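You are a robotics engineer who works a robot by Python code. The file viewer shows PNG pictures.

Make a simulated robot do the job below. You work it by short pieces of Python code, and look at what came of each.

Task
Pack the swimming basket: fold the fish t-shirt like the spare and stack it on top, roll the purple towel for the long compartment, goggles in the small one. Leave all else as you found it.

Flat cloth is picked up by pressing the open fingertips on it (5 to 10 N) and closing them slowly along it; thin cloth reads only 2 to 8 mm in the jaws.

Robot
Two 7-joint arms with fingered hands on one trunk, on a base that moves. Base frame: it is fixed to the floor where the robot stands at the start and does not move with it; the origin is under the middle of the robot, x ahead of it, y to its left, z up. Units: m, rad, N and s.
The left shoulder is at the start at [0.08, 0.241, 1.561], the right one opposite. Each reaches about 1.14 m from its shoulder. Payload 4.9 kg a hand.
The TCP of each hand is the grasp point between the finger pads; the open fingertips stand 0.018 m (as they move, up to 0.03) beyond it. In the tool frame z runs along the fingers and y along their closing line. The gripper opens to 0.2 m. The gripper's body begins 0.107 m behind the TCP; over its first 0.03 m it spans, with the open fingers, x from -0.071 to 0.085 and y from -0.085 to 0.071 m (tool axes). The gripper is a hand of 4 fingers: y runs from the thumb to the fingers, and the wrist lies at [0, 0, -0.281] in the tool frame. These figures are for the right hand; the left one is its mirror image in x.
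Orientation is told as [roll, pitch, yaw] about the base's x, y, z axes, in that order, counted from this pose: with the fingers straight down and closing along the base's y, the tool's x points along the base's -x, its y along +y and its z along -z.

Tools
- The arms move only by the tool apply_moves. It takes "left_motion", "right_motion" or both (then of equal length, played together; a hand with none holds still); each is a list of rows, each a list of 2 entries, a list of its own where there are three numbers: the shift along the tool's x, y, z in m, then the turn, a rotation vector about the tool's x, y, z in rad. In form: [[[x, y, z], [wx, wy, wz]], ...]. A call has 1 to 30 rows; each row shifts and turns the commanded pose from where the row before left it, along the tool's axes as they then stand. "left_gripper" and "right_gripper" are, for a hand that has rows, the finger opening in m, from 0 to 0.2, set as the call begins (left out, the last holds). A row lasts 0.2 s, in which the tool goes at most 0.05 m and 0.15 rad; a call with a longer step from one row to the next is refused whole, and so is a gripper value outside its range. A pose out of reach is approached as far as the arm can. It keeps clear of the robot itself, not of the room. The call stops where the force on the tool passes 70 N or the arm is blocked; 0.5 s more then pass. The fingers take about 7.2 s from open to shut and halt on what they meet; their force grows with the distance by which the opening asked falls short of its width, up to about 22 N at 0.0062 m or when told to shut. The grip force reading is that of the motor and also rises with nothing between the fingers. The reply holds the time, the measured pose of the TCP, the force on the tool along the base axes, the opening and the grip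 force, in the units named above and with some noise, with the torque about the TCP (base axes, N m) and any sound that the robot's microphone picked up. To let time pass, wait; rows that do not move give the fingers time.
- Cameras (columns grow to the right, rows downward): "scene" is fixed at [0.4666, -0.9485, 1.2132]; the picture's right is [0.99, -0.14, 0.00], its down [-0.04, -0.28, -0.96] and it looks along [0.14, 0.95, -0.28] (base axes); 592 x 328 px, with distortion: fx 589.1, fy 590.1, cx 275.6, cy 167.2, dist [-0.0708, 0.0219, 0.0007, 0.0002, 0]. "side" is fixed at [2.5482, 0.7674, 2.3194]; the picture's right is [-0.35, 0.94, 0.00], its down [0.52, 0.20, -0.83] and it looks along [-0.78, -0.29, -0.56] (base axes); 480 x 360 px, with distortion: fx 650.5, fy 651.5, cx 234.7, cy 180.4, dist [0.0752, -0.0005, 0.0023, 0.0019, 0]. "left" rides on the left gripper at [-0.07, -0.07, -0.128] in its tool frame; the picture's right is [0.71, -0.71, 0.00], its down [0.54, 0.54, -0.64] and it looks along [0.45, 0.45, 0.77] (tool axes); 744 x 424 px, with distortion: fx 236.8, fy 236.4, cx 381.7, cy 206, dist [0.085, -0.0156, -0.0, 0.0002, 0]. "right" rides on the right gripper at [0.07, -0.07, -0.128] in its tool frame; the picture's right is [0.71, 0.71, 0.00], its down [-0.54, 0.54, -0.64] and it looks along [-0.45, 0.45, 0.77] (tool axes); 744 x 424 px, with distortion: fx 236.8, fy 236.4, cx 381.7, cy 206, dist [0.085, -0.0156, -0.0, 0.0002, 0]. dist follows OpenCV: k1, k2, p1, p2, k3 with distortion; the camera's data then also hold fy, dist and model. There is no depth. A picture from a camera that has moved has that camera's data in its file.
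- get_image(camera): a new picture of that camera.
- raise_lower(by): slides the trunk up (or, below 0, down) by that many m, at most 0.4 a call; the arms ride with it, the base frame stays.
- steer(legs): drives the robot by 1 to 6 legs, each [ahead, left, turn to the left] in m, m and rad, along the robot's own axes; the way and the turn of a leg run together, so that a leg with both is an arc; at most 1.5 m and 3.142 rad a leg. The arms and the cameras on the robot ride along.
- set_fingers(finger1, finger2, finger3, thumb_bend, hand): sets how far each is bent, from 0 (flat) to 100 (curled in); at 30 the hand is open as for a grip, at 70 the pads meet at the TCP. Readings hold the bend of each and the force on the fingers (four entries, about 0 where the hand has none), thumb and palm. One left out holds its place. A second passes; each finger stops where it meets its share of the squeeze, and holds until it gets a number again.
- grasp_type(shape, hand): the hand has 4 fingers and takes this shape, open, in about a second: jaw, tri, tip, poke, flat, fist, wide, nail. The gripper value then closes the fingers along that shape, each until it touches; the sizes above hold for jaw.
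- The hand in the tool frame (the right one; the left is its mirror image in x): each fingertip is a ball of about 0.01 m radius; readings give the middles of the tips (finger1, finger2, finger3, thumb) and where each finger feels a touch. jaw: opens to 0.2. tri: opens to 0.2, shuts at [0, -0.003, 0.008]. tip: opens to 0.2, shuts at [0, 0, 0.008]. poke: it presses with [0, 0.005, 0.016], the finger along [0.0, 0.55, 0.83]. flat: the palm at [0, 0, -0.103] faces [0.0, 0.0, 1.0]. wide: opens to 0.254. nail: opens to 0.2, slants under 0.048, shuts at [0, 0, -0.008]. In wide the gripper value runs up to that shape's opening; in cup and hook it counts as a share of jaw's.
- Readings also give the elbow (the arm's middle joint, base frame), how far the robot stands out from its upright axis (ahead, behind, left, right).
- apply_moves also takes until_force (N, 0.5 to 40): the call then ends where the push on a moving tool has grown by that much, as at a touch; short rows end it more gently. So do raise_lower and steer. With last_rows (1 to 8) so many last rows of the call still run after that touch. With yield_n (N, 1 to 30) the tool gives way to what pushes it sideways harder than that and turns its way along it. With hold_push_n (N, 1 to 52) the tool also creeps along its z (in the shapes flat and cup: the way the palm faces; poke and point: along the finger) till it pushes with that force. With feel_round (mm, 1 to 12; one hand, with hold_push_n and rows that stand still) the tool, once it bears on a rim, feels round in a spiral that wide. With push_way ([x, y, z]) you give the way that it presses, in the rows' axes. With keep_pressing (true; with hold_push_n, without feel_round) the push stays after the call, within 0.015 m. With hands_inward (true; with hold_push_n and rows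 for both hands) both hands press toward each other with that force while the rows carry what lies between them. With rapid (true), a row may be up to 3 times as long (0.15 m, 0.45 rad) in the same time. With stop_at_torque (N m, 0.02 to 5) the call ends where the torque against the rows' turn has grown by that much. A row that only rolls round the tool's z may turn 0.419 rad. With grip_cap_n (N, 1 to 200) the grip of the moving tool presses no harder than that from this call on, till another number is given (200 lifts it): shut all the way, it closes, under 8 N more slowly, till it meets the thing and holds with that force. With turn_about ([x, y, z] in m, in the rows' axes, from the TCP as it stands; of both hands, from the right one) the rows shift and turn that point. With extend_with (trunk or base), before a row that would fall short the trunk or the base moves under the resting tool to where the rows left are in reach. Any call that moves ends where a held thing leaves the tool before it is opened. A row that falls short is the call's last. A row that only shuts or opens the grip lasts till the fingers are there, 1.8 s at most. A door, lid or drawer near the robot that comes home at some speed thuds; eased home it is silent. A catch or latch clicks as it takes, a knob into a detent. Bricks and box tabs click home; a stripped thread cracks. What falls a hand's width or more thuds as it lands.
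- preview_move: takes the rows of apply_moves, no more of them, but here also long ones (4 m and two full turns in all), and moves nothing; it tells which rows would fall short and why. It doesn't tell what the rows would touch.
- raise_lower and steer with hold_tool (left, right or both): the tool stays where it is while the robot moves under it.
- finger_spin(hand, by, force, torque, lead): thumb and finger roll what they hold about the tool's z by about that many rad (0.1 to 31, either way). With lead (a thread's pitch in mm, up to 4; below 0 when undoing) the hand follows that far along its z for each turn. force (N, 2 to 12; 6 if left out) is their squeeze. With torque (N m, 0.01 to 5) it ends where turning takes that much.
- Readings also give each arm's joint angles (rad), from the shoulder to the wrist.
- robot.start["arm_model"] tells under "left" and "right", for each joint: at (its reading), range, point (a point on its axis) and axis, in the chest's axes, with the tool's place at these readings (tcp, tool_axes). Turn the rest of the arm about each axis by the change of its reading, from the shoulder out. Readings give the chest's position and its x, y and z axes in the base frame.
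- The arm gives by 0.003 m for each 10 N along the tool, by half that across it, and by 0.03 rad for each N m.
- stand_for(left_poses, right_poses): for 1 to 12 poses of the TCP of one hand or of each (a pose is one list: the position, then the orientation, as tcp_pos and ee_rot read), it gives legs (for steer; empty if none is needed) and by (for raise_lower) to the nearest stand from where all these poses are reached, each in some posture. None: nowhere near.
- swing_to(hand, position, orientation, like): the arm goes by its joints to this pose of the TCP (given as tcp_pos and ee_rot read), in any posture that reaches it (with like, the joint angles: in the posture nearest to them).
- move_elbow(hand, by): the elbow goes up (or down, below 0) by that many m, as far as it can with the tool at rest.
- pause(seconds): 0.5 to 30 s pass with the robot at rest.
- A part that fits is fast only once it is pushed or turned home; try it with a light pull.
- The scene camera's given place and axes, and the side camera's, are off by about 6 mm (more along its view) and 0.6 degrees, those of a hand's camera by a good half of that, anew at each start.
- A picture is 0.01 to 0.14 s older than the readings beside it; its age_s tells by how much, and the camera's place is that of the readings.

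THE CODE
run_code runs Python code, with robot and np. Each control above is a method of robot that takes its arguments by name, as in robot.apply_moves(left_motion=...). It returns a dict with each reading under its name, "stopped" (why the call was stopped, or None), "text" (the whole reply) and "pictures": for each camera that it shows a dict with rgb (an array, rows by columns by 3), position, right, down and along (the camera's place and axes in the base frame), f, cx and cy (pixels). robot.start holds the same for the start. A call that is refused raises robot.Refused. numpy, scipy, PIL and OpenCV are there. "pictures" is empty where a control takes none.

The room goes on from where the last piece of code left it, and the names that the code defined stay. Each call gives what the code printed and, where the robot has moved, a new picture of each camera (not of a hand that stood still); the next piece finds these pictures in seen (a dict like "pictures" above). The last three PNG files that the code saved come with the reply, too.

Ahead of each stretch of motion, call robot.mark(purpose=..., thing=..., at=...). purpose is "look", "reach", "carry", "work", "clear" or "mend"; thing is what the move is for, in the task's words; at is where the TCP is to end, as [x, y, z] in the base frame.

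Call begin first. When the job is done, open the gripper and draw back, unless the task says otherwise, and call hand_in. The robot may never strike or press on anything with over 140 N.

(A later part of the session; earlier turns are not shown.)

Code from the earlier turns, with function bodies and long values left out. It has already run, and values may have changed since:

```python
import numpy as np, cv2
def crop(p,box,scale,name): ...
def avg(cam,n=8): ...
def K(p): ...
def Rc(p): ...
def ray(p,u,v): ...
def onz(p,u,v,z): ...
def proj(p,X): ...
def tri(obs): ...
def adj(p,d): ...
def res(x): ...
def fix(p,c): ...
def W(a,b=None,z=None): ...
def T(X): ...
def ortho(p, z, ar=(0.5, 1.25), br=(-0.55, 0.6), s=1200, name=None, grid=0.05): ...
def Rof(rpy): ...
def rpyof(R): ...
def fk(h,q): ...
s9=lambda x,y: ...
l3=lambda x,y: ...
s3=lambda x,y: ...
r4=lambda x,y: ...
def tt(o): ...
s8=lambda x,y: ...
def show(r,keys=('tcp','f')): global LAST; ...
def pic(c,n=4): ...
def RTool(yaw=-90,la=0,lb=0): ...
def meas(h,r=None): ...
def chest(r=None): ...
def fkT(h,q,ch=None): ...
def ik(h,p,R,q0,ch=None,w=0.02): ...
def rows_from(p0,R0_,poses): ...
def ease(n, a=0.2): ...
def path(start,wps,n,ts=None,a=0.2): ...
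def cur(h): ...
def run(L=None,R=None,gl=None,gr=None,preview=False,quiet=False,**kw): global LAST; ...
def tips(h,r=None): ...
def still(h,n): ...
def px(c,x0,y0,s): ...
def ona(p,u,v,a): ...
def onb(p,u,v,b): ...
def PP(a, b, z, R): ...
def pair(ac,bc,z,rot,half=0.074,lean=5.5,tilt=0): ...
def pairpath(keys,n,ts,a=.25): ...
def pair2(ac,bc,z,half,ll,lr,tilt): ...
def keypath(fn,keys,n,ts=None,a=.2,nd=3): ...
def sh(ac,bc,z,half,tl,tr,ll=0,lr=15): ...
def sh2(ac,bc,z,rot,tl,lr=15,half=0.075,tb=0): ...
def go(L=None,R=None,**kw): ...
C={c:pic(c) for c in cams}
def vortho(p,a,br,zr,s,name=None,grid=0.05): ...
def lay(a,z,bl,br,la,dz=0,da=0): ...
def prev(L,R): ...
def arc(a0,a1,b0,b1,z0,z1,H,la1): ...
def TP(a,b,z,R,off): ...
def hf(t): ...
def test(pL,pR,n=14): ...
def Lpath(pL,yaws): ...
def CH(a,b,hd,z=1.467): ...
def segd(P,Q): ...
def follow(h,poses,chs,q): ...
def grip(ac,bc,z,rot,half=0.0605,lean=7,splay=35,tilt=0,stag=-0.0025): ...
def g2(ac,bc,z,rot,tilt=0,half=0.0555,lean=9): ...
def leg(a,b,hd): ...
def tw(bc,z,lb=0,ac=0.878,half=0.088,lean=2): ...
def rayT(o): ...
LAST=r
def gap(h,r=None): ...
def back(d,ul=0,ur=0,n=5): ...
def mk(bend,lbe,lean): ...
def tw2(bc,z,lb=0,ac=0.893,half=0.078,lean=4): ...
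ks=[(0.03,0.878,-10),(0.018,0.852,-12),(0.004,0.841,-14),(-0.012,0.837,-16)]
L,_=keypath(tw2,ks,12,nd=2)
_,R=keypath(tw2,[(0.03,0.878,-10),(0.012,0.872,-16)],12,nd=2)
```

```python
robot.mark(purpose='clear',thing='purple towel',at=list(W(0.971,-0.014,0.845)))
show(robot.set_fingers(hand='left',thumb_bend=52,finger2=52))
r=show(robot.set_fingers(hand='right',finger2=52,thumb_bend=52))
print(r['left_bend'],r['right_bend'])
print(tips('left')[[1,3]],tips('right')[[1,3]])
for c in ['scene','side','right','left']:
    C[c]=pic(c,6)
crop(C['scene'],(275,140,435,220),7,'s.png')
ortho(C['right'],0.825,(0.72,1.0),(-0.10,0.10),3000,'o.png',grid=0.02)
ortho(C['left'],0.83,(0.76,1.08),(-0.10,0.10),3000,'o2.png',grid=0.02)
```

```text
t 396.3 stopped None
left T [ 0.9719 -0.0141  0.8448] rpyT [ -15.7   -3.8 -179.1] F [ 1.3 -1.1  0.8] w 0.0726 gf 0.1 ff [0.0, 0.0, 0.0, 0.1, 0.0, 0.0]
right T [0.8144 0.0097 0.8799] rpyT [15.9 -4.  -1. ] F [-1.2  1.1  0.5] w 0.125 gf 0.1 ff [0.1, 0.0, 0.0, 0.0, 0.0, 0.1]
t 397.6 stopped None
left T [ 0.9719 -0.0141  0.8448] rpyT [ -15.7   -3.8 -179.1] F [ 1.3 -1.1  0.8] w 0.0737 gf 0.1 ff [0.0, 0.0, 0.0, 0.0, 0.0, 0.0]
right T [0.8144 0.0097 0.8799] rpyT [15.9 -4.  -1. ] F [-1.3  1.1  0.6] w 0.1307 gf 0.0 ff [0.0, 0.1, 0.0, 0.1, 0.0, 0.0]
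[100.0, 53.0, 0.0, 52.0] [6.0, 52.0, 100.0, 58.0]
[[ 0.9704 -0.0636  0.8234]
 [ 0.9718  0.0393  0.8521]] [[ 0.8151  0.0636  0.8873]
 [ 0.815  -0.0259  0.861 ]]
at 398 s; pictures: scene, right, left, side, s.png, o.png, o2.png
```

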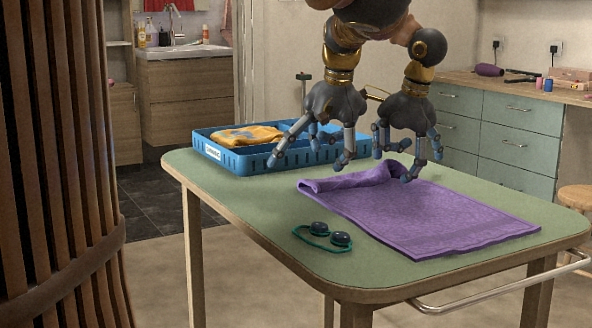

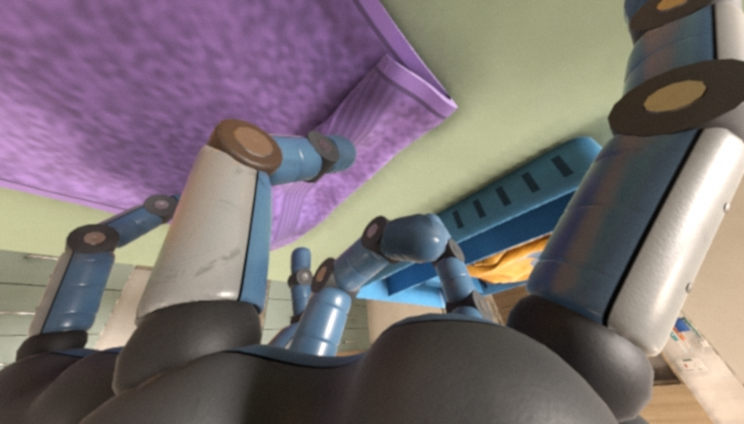

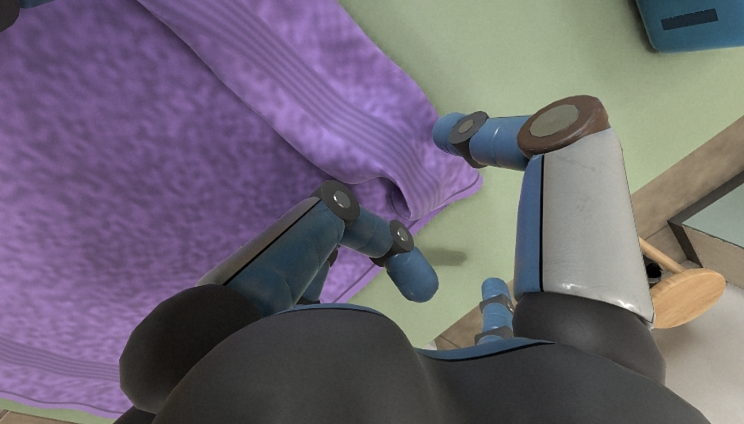

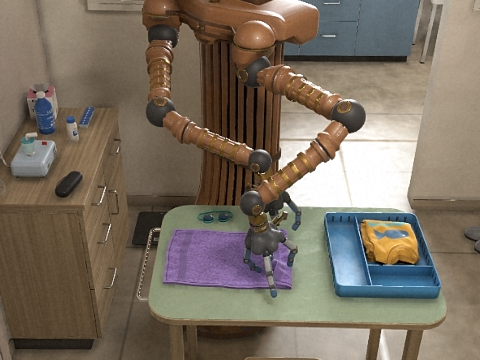

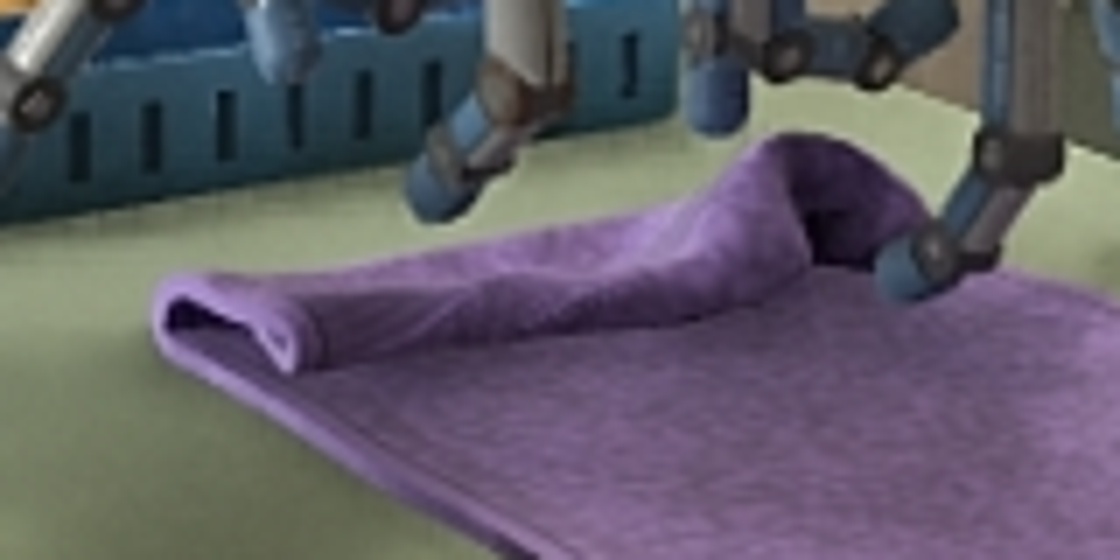

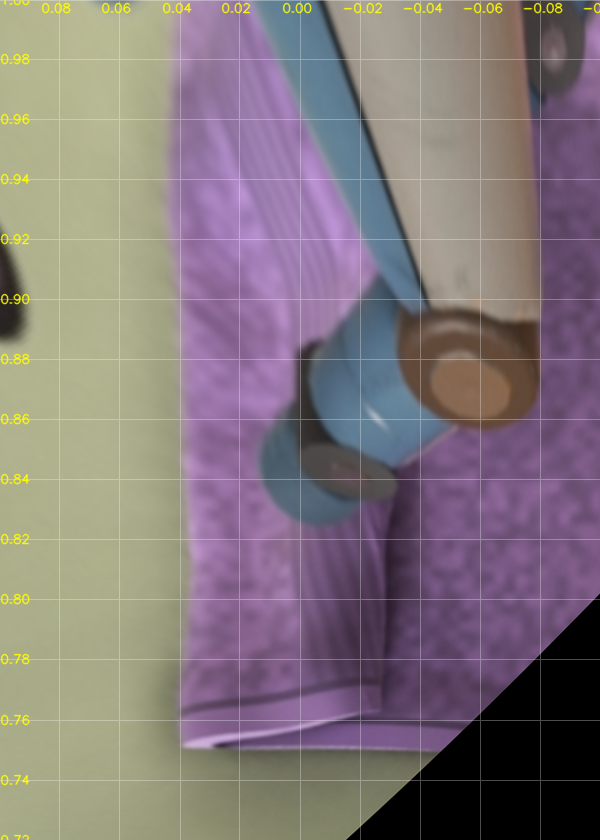

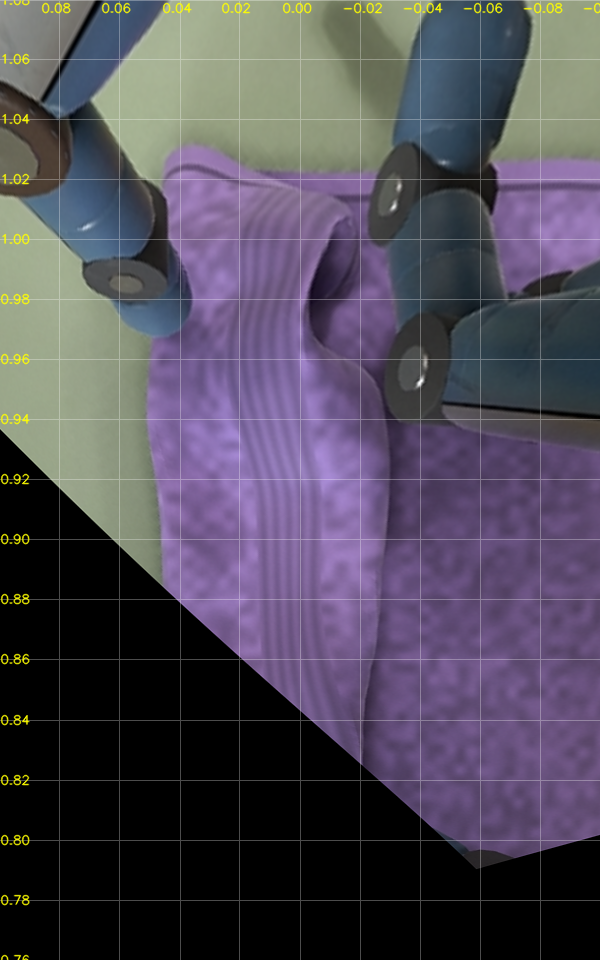

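```python
def tw3(bc,z,lb=0,ac=0.877,half=0.074,lean=4): return tw(bc,z,lb,ac,half,lean)
robot.mark(purpose='reach',thing='purple towel',at=list(W(0.877,0.012,0.828)))
w1=tw3(0.008,0.838,-5);w2=tw3(0.011,0.8205,0)
L=path(cur('left'),[tw3(0.002,0.836,-8,0.882,0.078)[0],w2[0]],12);R=path(cur('right'),[tw3(0.008,0.852,-8,0.882,0.076)[1],w2[1]],12)
prev(L,R)
print(LAST['right_bend'])
```

```text
left_motion 12 max step 0.005 0.029
right_motion 12 max step 0.007 0.029
every row is in reach
left fingertips at the last pose, as now bent (base frame): [[0.925, 0.33, 0.884], [0.913, 0.269, 0.821], [1.029, 0.365, 0.829], [0.878, 0.371, 0.821]]
right fingertips at the last pose, as now bent (base frame): [[0.623, 0.227, 0.828], [0.739, 0.324, 0.82], [0.727, 0.263, 0.883], [0.769, 0.236, 0.821]]
[6.0, 52.0, 100.0, 58.0]
at 398 s; pictures: scene, side
```

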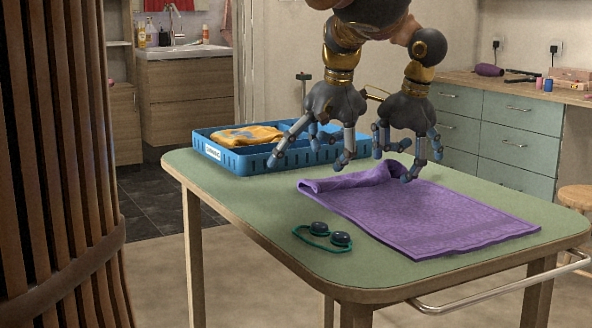

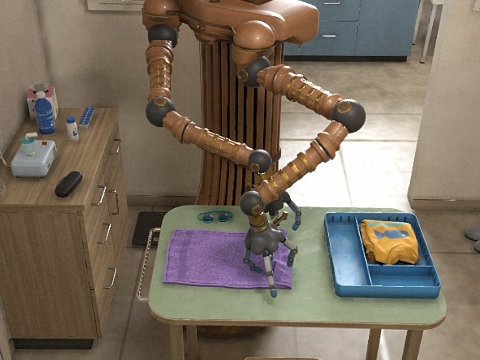

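```python
g=robot.get_image(camera='right');print([k for k in g.keys()]);print(g['text'][:300])
```

```text
['stopped', 'text', 'taken', 'pictures']
taken
at 398 s; pictures: none, as the robot has not moved
```

```python
r=run(L[:4],R[:4])
print(r['left_bend'],r['right_bend']);print(tips('right')[[1,3]])
if r['right_bend'][3]>54:
    r=show(robot.set_fingers(hand='right',thumb_bend=52));print(r['right_bend'])
if r['right_bend'][3]<=54:
    r=run(L[4:],R[4:])
    print(tips('left')[[1,3]],tips('right')[[1,3]])
    robot.mark(purpose='work',thing='purple towel',at=list(W(0.877,0.011,0.828)))
    show(robot.set_fingers(hand='left',thumb_bend=62,finger2=63))
    r=show(robot.set_fingers(hand='right',finger2=62,thumb_bend=63))
    print(r['left_bend'],r['right_bend'])
    print(tips('left')[[1,3]],tips('right')[[1,3]])
for c in ['scene','side','right','left']:
    C[c]=pic(c,6)
crop(C['scene'],(275,140,435,220),7,'s.png')
vortho(C['side'],1.04,(-0.08,0.1),(0.78,0.88),5000,'v.png',grid=0.02)
vortho(C['scene'],0.757,(-0.08,0.1),(0.78,0.88),5000,'v2.png',grid=0.02)
```

```text
t 398.9 stopped None
left T [ 0.9654 -0.0044  0.845 ] rpyT [ -11.4   -3.7 -179.5] F [ 0.7 -2.5  0.7] w 0.0737 gf 0.1 ff [0.1, 0.0, 0.0, 0.0, 0.0, 0.0]
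right T [0.8081 0.0079 0.8698] rpyT [11.5 -4.  -0.7] F [0.2 0.3 1.2] w 0.136 gf 0.1 ff [0.0, 0.0, 0.1, 0.0, 0.1, 0.1]
["left joints allow a turn about the tool's z of: [2.443, -3.84]", "right joints allow a turn about the tool's z of: [3.491, -2.443]"]
[100.0, 52.0, 0.0, 52.0] [6.0, 52.0, 100.0, 52.0]
[[ 0.8092  0.0635  0.8732]
 [ 0.8086 -0.0439  0.8511]]
t 400.8 stopped None
left T [0.9516 0.0116 0.8287] rpyT [ -0.1  -4.2 179.8] F [ 0.9 -1.8  0.6] w 0.0737 gf 0.1 ff [0.1, 0.1, 0.0, 0.0, 0.0, 0.2]
right T [0.8025 0.0112 0.8283] rpyT [-0.  -3.8  0.2] F [-0.3 -0.3  0.8] w 0.136 gf 0.1 ff [0.0, 0.0, 0.0, 0.1, 0.0, 0.1]
["left joints allow a turn about the tool's z of: [2.269, -3.665]", "right joints allow a turn about the tool's z of: [3.491, -2.443]"]
[[ 0.9508 -0.0434  0.8211]
 [ 0.9516  0.065   0.8214]] [[ 0.8034  0.0663  0.8206]
 [ 0.803  -0.0433  0.8203]]
t 402.0 stopped None
left T [0.9516 0.0114 0.8287] rpyT [ -0.1  -4.2 179.8] F [ 0.8 -1.7  0.7] w 0.0612 gf 0.1 ff [0.0, 0.0, 0.0, 0.0, 0.0, 0.0]
right T [0.8027 0.0113 0.8284] rpyT [ 0.1 -3.8  0.2] F [-0.5 -1.   0.1] w 0.136 gf 0.0 ff [0.0, 0.1, 0.1, 0.0, 0.0, 0.0]
t 403.2 stopped None
left T [0.9516 0.0114 0.8287] rpyT [ -0.1  -4.2 179.8] F [ 0.9 -1.8  0.7] w 0.0589 gf 0.0 ff [0.0, 0.0, 0.1, 0.1, 0.1, 0.0]
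right T [0.8027 0.0114 0.8284] rpyT [ 0.1 -3.8  0.2] F [-0.6 -0.8  0.2] w 0.1284 gf 0.0 ff [0.0, 0.0, 0.1, 0.0, 0.0, 0.0]
[100.0, 63.0, 0.0, 62.0] [6.0, 61.0, 100.0, 63.0]
[[ 0.9512 -0.0166  0.8208]
 [ 0.9515  0.0382  0.8223]] [[ 0.8028  0.0432  0.8197]
 [ 0.8035 -0.0165  0.8201]]
at 403 s; pictures: scene, right, left, side, s.png, v.png, v2.png
```

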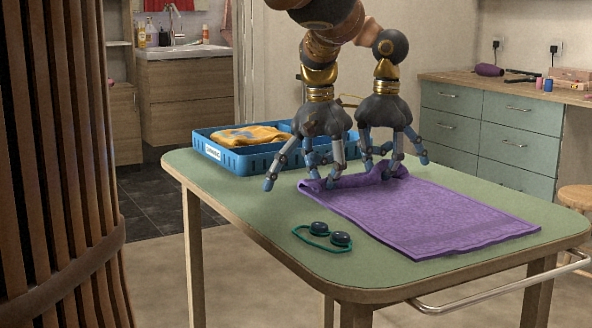

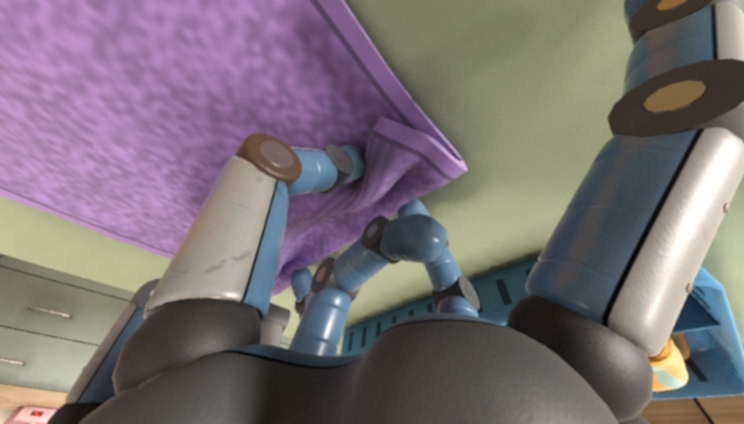

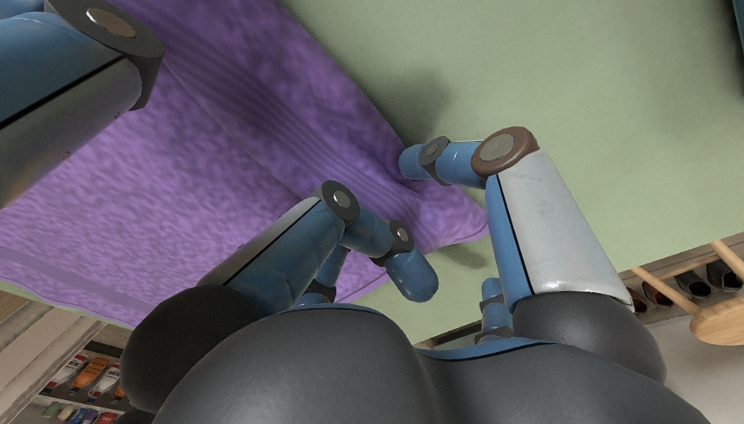

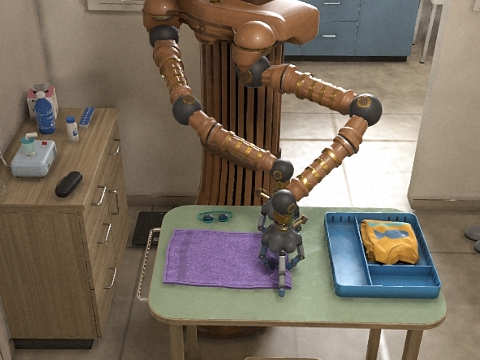

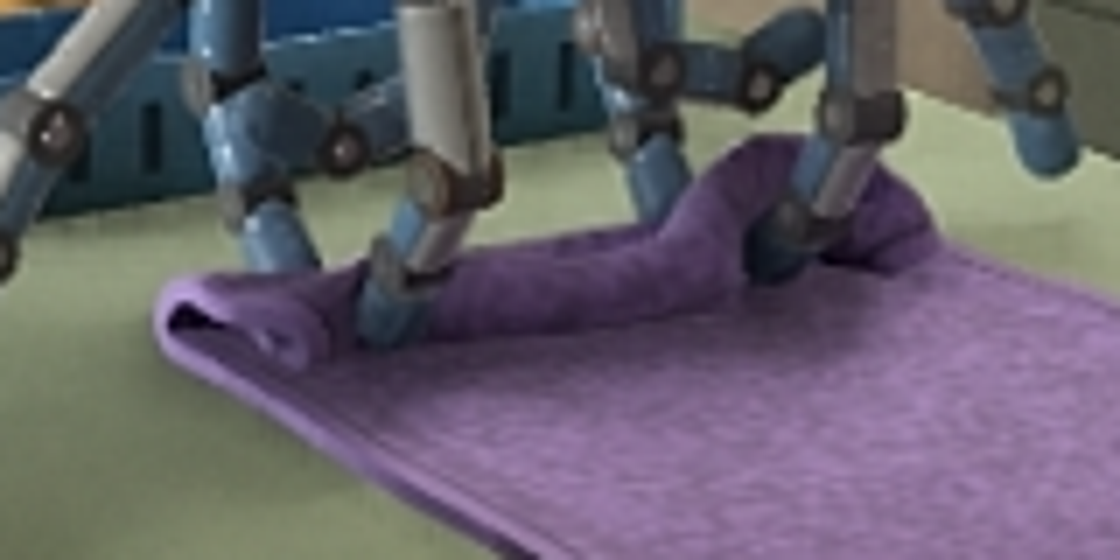

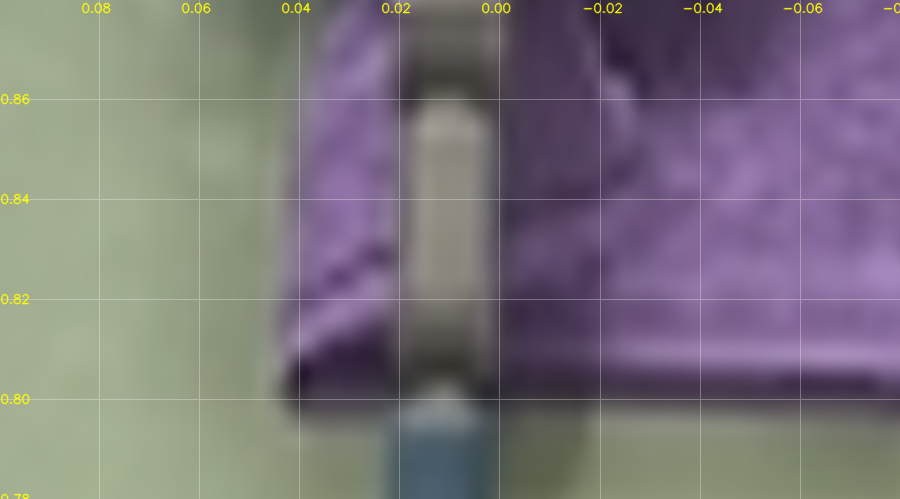

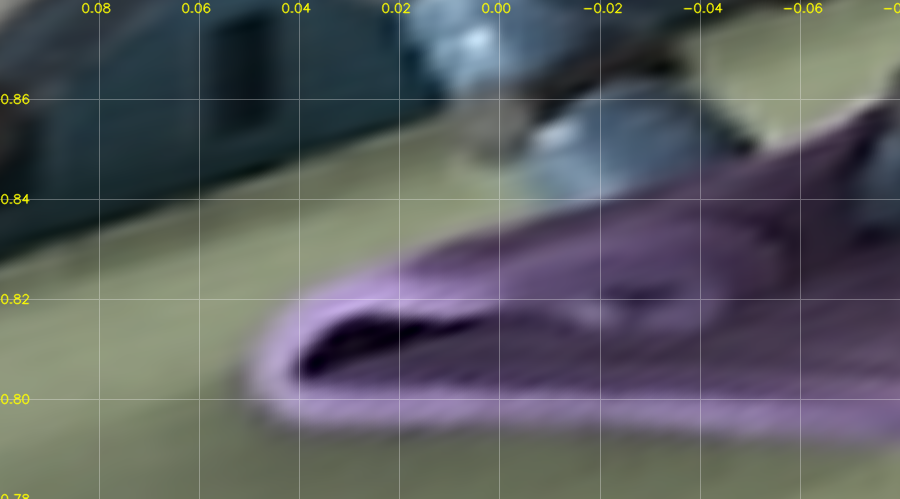

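```python
robot.mark(purpose='work',thing='purple towel',at=list(W(0.877,0.02,0.86)))
show(robot.set_fingers(hand='left',thumb_bend=68,finger2=68))
r=show(robot.set_fingers(hand='right',finger2=68,thumb_bend=68))
print(r['left_bend'],r['right_bend'],gap('left'),gap('right'))
for c in ['scene','side','right','left']:
    C[c]=pic(c,6)
crop(C['scene'],(275,140,435,220),7,'s.png')
```

```text
t 404.4 stopped None
left T [0.9516 0.0114 0.8288] rpyT [ -0.1  -4.2 179.8] F [ 0.8 -1.7  1. ] w 0.0555 gf 0.1 ff [0.0, 0.0, 0.0, 0.0, 0.0, 0.0]
right T [0.8027 0.0113 0.8284] rpyT [ 0.1 -3.8  0.2] F [-0.5 -0.9  0.3] w 0.1277 gf 0.0 ff [0.0, 0.0, 0.1, 0.0, 0.1, 0.0]
t 405.7 stopped None
left T [0.9515 0.0115 0.8288] rpyT [ -0.1  -4.2 179.8] F [ 0.8 -1.7  1. ] w 0.0555 gf 0.0 ff [0.0, 0.0, 0.0, 0.0, 0.0, 0.0]
right T [0.8027 0.0115 0.829 ] rpyT [ 0.1 -3.9  0.2] F [-0.5 -0.3  1.8] w 0.1262 gf 0.1 ff [0.0, 0.0, 0.1, 0.0, 0.0, 0.0]
[100.0, 67.0, 0.0, 69.0] [6.0, 66.0, 100.0, 69.0] (0.0098, 0.0013) (0.0123, 0.0023)
at 406 s; pictures: scene, left, side, s.png
```

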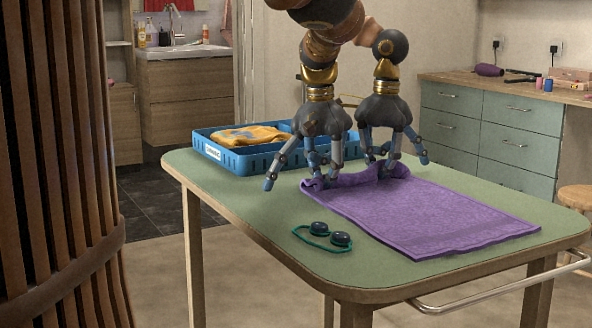

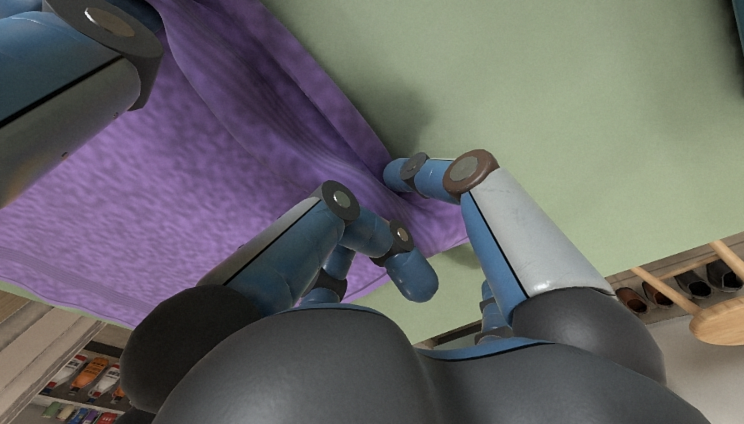

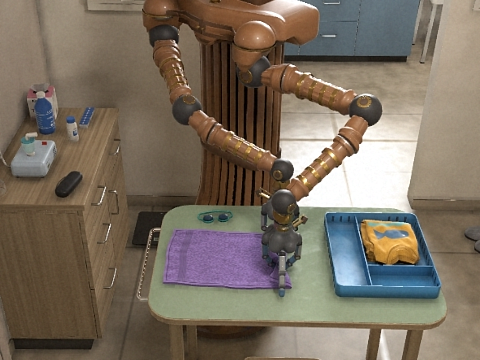

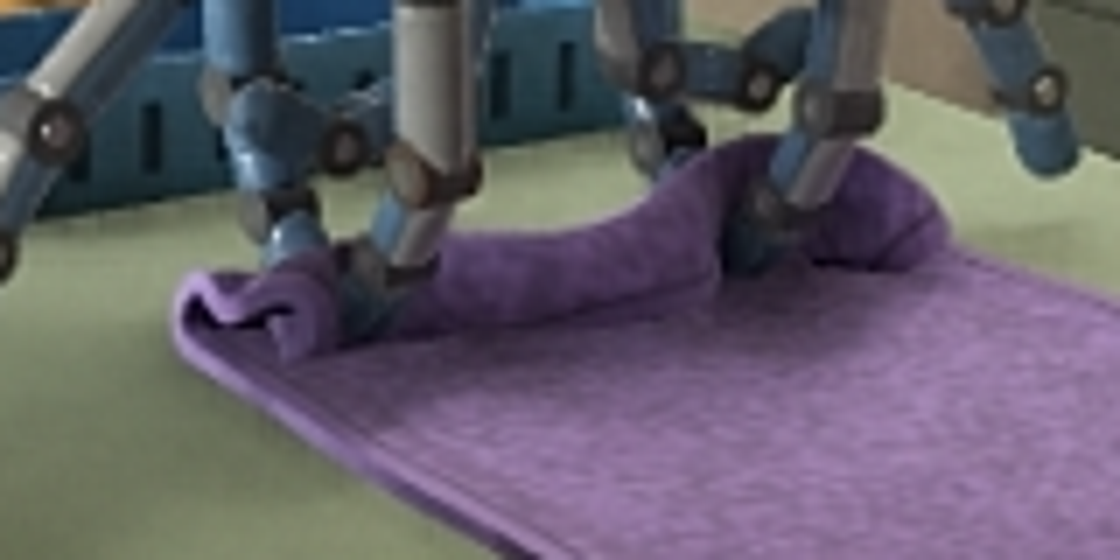

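```python
robot.mark(purpose='work',thing='purple towel',at=list(W(0.877,-0.006,0.837)))
ks=[(0.011,0.8205,0),(0.021,0.848,-10),(0.021,0.856,-26),(0.009,0.842,-42),(-0.002,0.832,-48)]
L,R=keypath(tw3,ks,18,ts=np.cumsum([1,0.8,1,0.7]))
prev(L,R)
r=run(L,R)
print(r['left_bend'],r['right_bend'],gap('left'),gap('right'))
for c in ['scene','side','right','left']:
    C[c]=pic(c,6)
crop(C['scene'],(275,140,435,220),7,'s.png')
vortho(C['side'],1.035,(-0.08,0.1),(0.78,0.88),5000,'v.png',grid=0.02)
crop(C['side'],(235,225,310,300),12,'d.png')
```

```text
left_motion 18 max step 0.007 0.093
right_motion 18 max step 0.007 0.093
every row is in reach
left fingertips at the last pose, as now bent (base frame): [[0.944, 0.273, 0.875], [0.903, 0.298, 0.82], [1.035, 0.347, 0.838], [0.897, 0.315, 0.843]]
right fingertips at the last pose, as now bent (base frame): [[0.629, 0.209, 0.837], [0.756, 0.273, 0.844], [0.747, 0.206, 0.874], [0.764, 0.251, 0.822]]
t 409.5 stopped None
left T [ 0.9512 -0.0077  0.8375] rpyT [ -48.    -2.7 -177. ] F [0.5 0.3 1.7] w 0.0543 gf 0.1 ff [0.0, 0.0, 0.0, 0.1, 0.1, 0.0]
right T [ 0.8033 -0.0076  0.8374] rpyT [48.  -2.9 -2.9] F [1.  1.8 1.8] w 0.1262 gf 0.0 ff [0.0, 0.0, 0.1, 0.0, 0.0, 0.0]
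["left joints allow a turn about the tool's z of: [2.793, -3.142]", "right joints allow a turn about the tool's z of: [3.84, -2.094]"]
[100.0, 68.0, 0.0, 69.0] [6.0, 67.0, 100.0, 69.0] (0.007, 0.0017) (0.0081, 0.002)
at 409 s; pictures: scene, right, left, side, s.png, v.png, d.png
```

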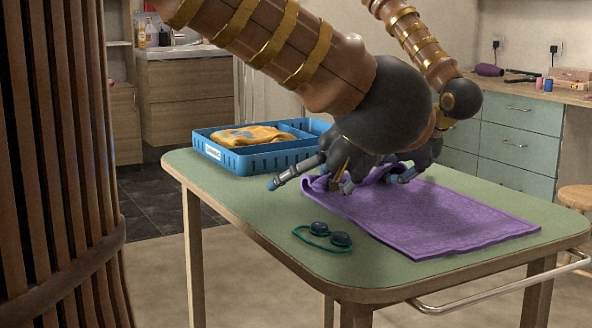

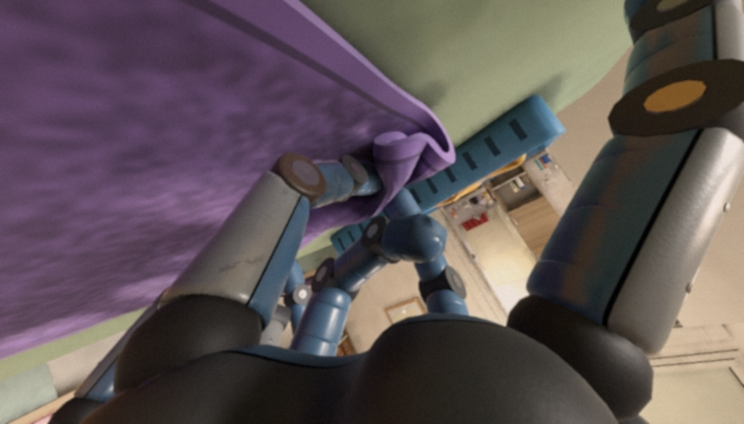

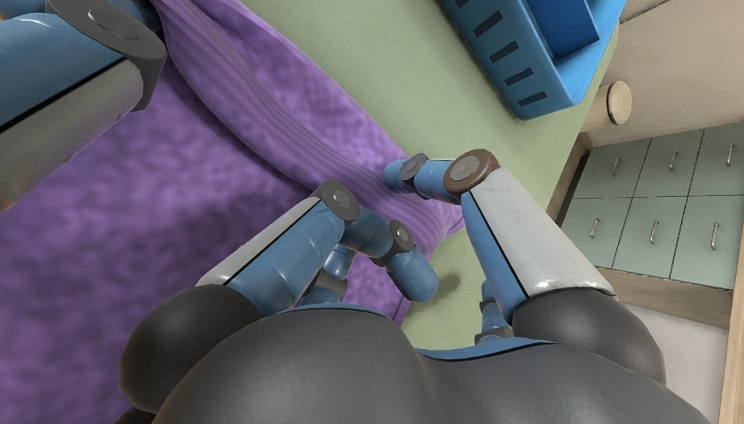

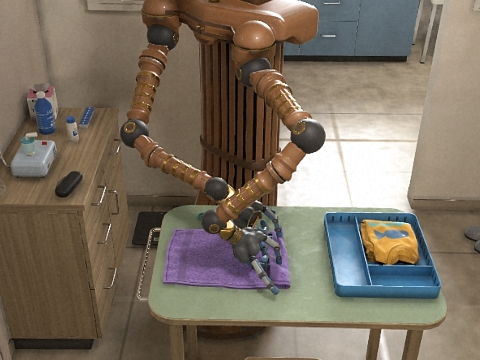

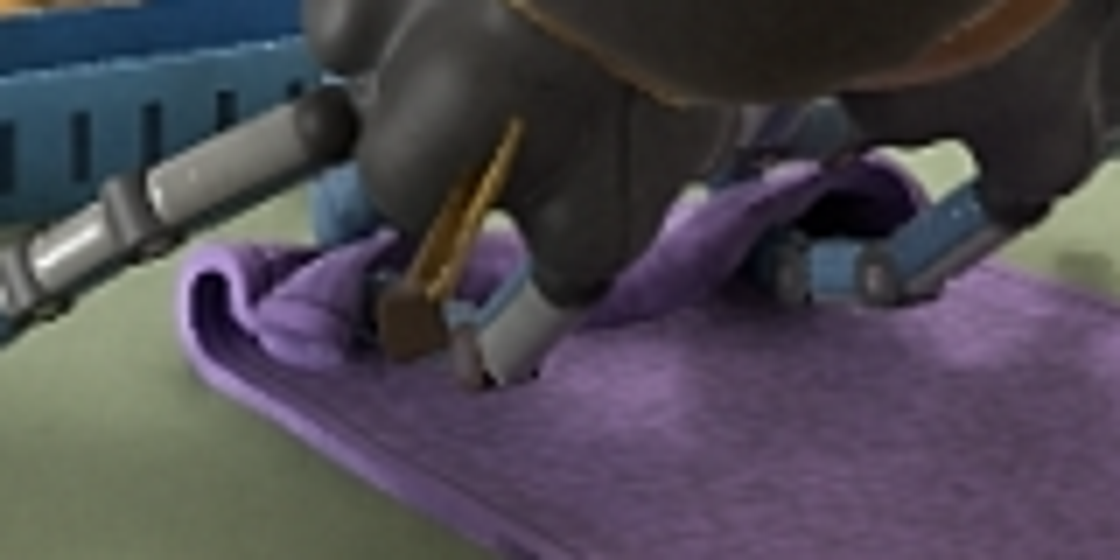

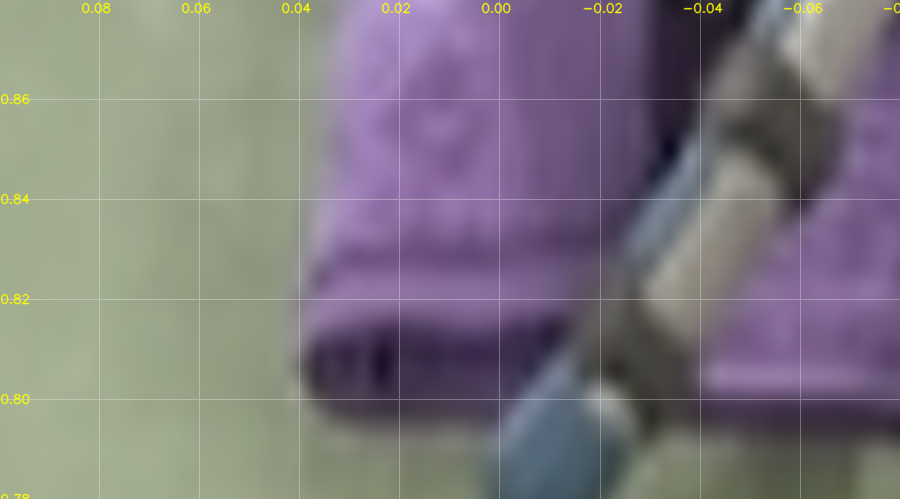

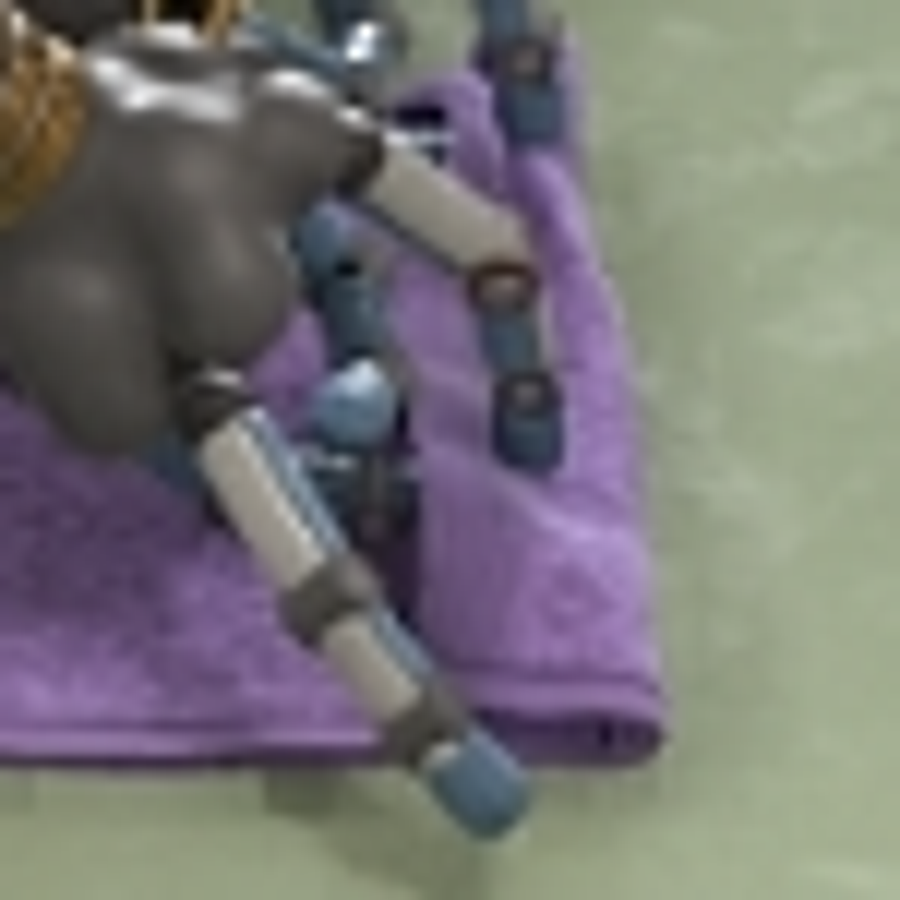

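```python
robot.mark(purpose='clear',thing='purple towel',at=list(W(0.877,-0.03,0.89)))
show(robot.set_fingers(hand='left',thumb_bend=52,finger2=66))
r=show(robot.set_fingers(hand='right',finger2=52,thumb_bend=66))
print(r['left_bend'],r['right_bend'])
print(tips('left')[[1,3]],tips('right')[[1,3]])
ks=[(-0.002,0.832,-48),(-0.024,0.832,-47),(-0.046,0.838,-43),(-0.056,0.862,-35),(-0.05,0.882,-26)]
L,R=keypath(tw3,ks,14,nd=2)
r=go(L,R)
for c in ['scene','side','right','left']:
    C[c]=pic(c,6)
crop(C['scene'],(275,140,435,220),7,'s.png')
ortho(C['right'],0.825,(0.72,1.06),(-0.10,0.10),2800,'o.png',grid=0.02)
ortho(C['left'],0.83,(0.72,1.06),(-0.10,0.10),2800,'o2.png',grid=0.02)
```

```text
t 410.7 stopped None
left T [ 0.9513 -0.0077  0.8376] rpyT [ -48.    -2.7 -177.1] F [0.6 0.5 2.2] w 0.0692 gf 0.0 ff [0.0, 0.0, 0.0, 0.0, 0.1, 0.1]
right T [ 0.8034 -0.0077  0.8375] rpyT [48.  -2.8 -2.9] F [1.  1.7 1.9] w 0.1262 gf 0.0 ff [0.0, 0.1, 0.1, 0.1, 0.0, 0.0]
t 412.0 stopped None
left T [ 0.9513 -0.0077  0.8376] rpyT [ -48.    -2.7 -177.1] F [0.6 0.4 2.1] w 0.0741 gf 0.0 ff [0.0, 0.0, 0.1, 0.0, 0.0, 0.0]
right T [ 0.8033 -0.0078  0.8375] rpyT [48.  -2.8 -2.9] F [1.  1.7 1.9] w 0.1262 gf 0.0 ff [0.0, 0.1, 0.0, 0.1, 0.0, 0.0]
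[100.0, 66.0, 0.0, 52.0] [6.0, 60.0, 100.0, 66.0]
[[ 0.9503 -0.0152  0.8182]
 [ 0.9513  0.0349  0.8731]] [[ 0.8041  0.0222  0.859 ]
 [ 0.8036 -0.0154  0.8225]]
t 415.6 stopped None
left T [ 0.9515 -0.0538  0.8897] rpyT [ -26.    -3.6 -178.4] F [-0.6 -1.7  0.7] w 0.0741 gf 0.1 ff [0.1, 0.1, 0.0, 0.0, 0.1, 0.1]
right T [ 0.8026 -0.053   0.8895] rpyT [25.9 -3.6 -1.8] F [ 1.  -1.2 -1.8] w 0.1262 gf 0.0 ff [0.1, 0.0, 0.1, 0.1, 0.0, 0.1]
["left joints allow a turn about the tool's z of: [2.793, -3.316]", "right joints allow a turn about the tool's z of: [3.491, -2.443]"]
at 416 s; pictures: scene, right, left, side, s.png, o.png, o2.png
```

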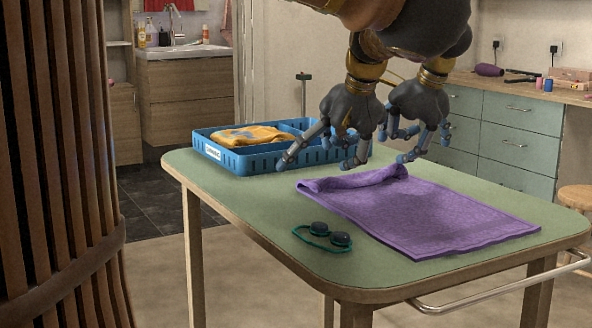

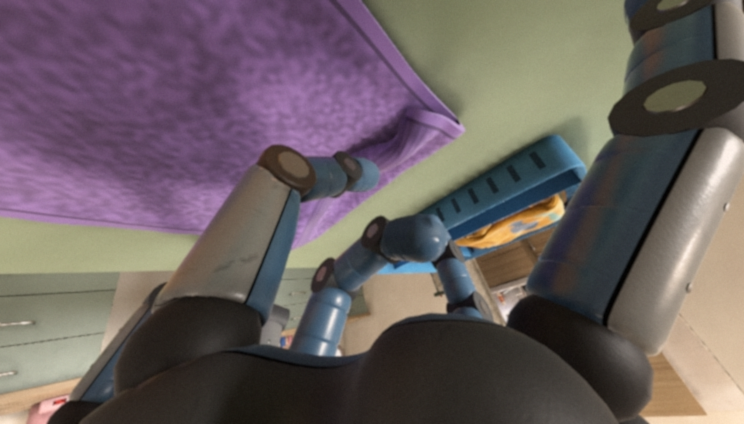

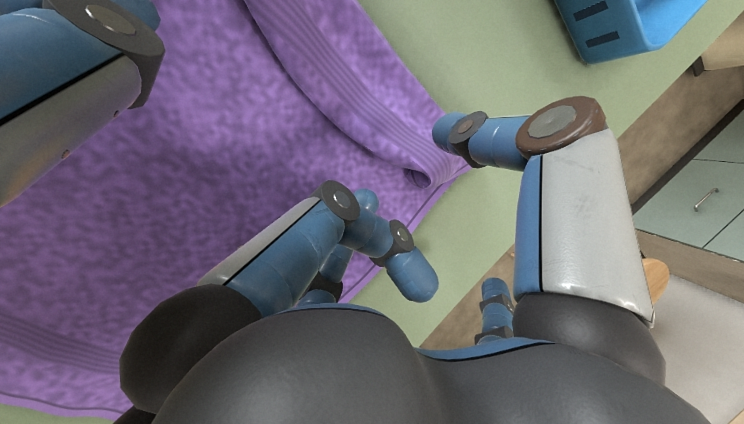

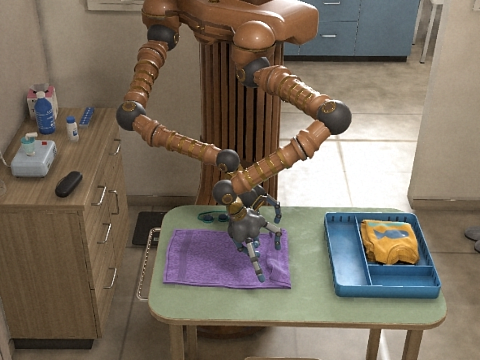

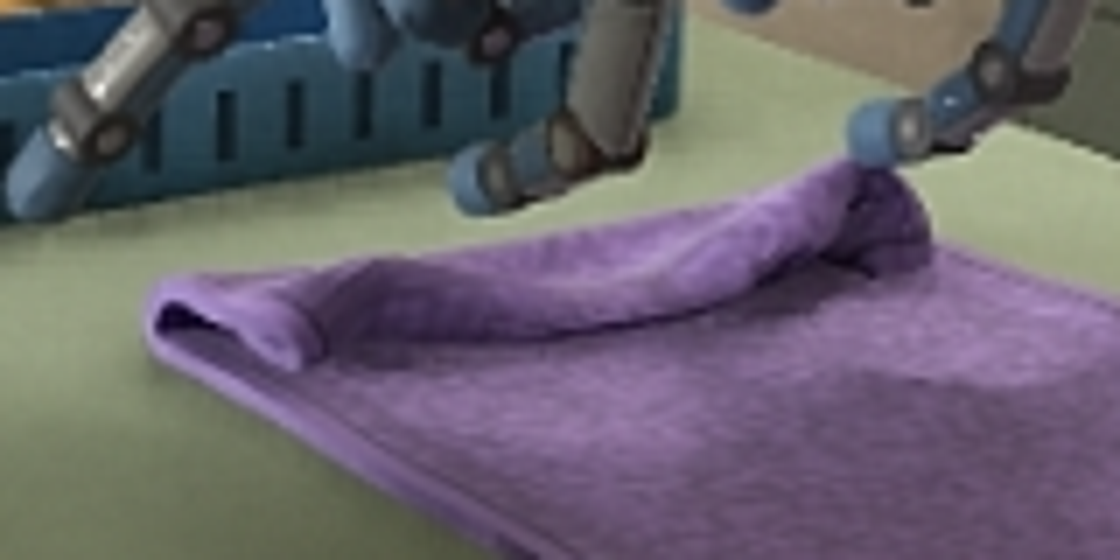

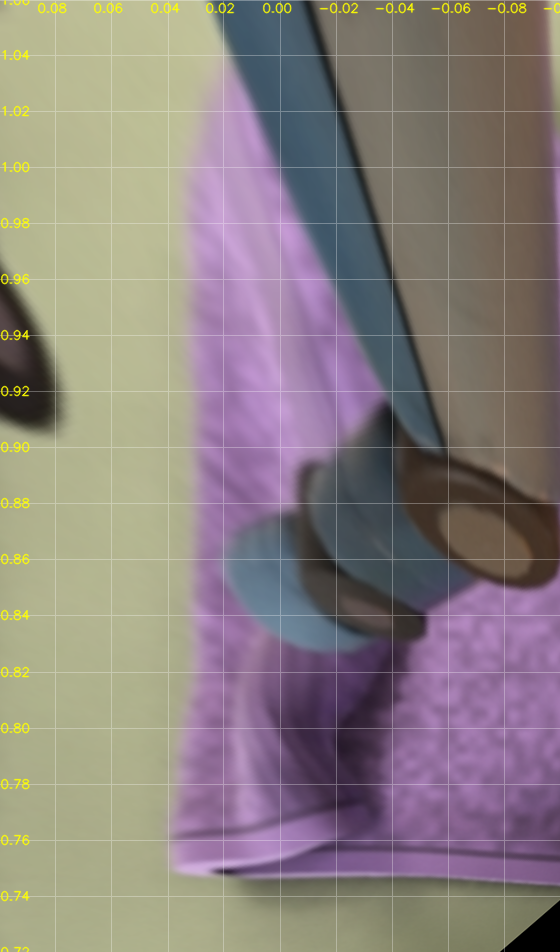

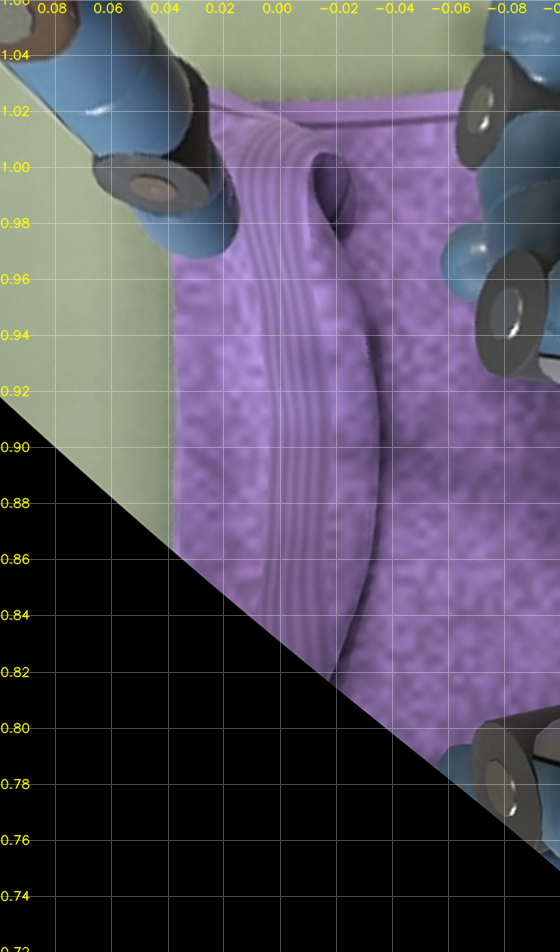

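```python
def tw4(bc,z,lb=0,ac=0.89,half=0.074,lean=5.5): return tw(bc,z,lb,ac,half,lean)
robot.mark(purpose='mend',thing='purple towel',at=list(W(0.89,-0.016,0.829)))
show(robot.set_fingers(hand='left',thumb_bend=62,finger2=62))
show(robot.set_fingers(hand='right',finger2=62,thumb_bend=62))
Ws=[tw4(-0.022,0.858,-8),tw4(-0.016,0.8205,-2)]
L=path(cur('left'),[w[0] for w in Ws],12);R=path(cur('right'),[w[1] for w in Ws],12)
ks=[(-0.016,0.8205,-2),(0.0,0.858,-8),(0.05,0.872,-14),(0.088,0.862,-18),(0.08,0.843,-18),(0.047,0.833,-20)]
L2,R2=keypath(tw4,ks,24,nd=2)
prev(L[::3]+L2,R[::3]+R2)
```

```text
t 416.9 stopped None
left T [ 0.9516 -0.0538  0.8896] rpyT [ -26.    -3.6 -178.4] F [-0.6 -1.7  0.7] w 0.0616 gf 0.0 ff [0.0, 0.1, 0.0, 0.1, 0.0, 0.0]
right T [ 0.8034 -0.0525  0.8895] rpyT [25.9 -3.6 -1.8] F [ 0.5 -2.1 -1.3] w 0.1262 gf 0.1 ff [0.0, 0.1, 0.0, 0.0, 0.1, 0.1]
t 418.1 stopped None
left T [ 0.9516 -0.0539  0.8897] rpyT [ -26.    -3.6 -178.4] F [-0.5 -1.7  0.7] w 0.0585 gf 0.1 ff [0.0, 0.0, 0.0, 0.0, 0.0, 0.1]
right T [ 0.8033 -0.0526  0.8895] rpyT [25.9 -3.6 -1.8] F [ 0.5 -2.1 -1.3] w 0.1288 gf 0.0 ff [0.1, 0.1, 0.1, 0.0, 0.0, 0.0]
left_motion 28 max step 0.031 0.134
right_motion 28 max step 0.031 0.134
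every row is in reach
left fingertips at the last pose, as now bent (base frame): [[0.934, 0.348, 0.892], [0.905, 0.332, 0.824], [1.03, 0.402, 0.838], [0.889, 0.381, 0.845]]
right fingertips at the last pose, as now bent (base frame): [[0.624, 0.263, 0.837], [0.747, 0.34, 0.843], [0.733, 0.28, 0.891], [0.766, 0.284, 0.823]]
at 418 s; pictures: scene, left, side
```

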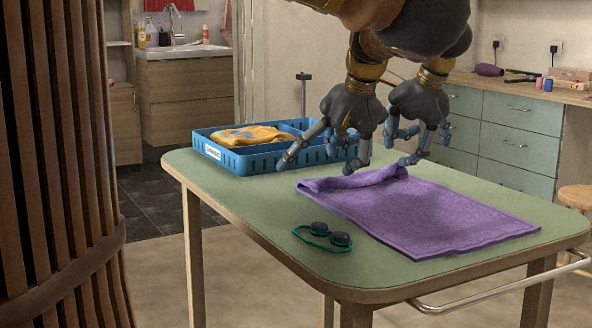

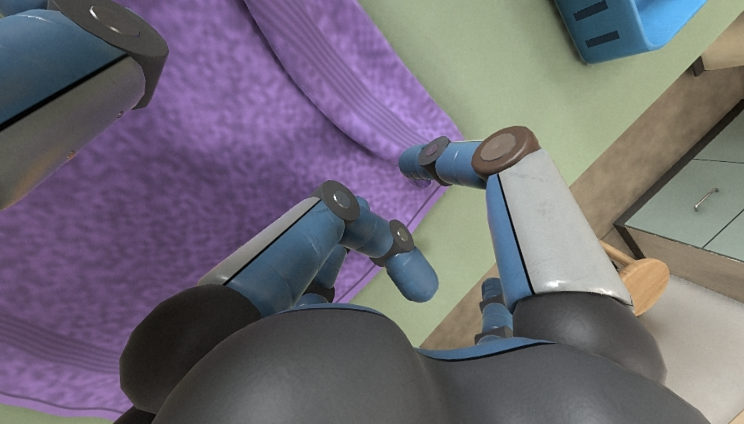

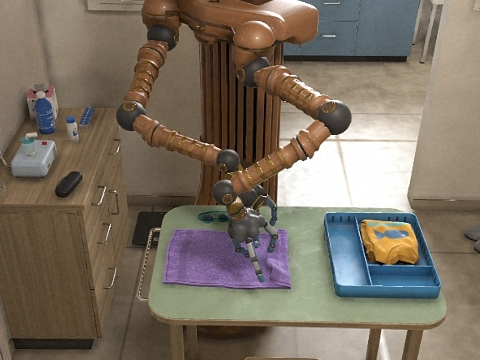

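```python
r=run(L,R)
print(tips('left')[[1,3]],tips('right')[[1,3]])
show(robot.set_fingers(hand='left',thumb_bend=69,finger2=69))
r=show(robot.set_fingers(hand='right',finger2=69,thumb_bend=69))
print(r['left_bend'],r['right_bend'],gap('left'),gap('right'))
for c in ['scene','side','right','left']:
    C[c]=pic(c,4)
crop(C['scene'],(275,140,435,220),7,'s.png')
```

```text
t 420.9 stopped None
left T [ 0.9651 -0.0165  0.829 ] rpyT [  -1.9   -5.6 -179.8] F [-0.4 -1.5  1.5] w 0.0585 gf 0.1 ff [0.0, 0.0, 0.0, 0.0, 0.0, 0.0]
right T [ 0.8157 -0.0154  0.8292] rpyT [ 2.2 -5.4 -0.3] F [0.5 0.6 1.7] w 0.1288 gf 0.1 ff [0.0, 0.0, 0.1, 0.0, 0.1, 0.0]
["left joints allow a turn about the tool's z of: [2.269, -4.014]", "right joints allow a turn about the tool's z of: [3.491, -2.443]"]
[[ 0.9642 -0.0452  0.82  ]
 [ 0.9642  0.0108  0.8242]] [[ 0.8172  0.015   0.8222]
 [ 0.8162 -0.0458  0.8203]]
t 422.2 stopped None
left T [ 0.965  -0.0167  0.8296] rpyT [  -1.9   -5.5 -179.9] F [-0.3 -1.9  2.7] w 0.0551 gf 0.0 ff [0.0, 0.1, 0.0, 0.0, 0.0, 0.1]
right T [ 0.8157 -0.0155  0.8292] rpyT [ 2.3 -5.4 -0.3] F [0.5 0.7 1.7] w 0.1288 gf 0.1 ff [0.0, 0.1, 0.1, 0.0, 0.0, 0.0]
t 423.5 stopped None
left T [ 0.9651 -0.0165  0.8295] rpyT [  -1.9   -5.5 -179.8] F [-0.1 -1.9  2.6] w 0.0551 gf 0.0 ff [0.1, 0.0, 0.0, 0.0, 0.0, 0.0]
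right T [ 0.8159 -0.0151  0.83  ] rpyT [ 2.4 -5.4 -0.3] F [0.4 0.9 4.5] w 0.1262 gf 0.0 ff [0.0, 0.0, 0.0, 0.0, 0.0, 0.0]
[100.0, 68.0, 0.0, 70.0] [6.0, 65.0, 100.0, 70.0] (0.0042, 0.0019) (0.0109, 0.0034)
at 424 s; pictures: scene, right, left, side, s.png
```

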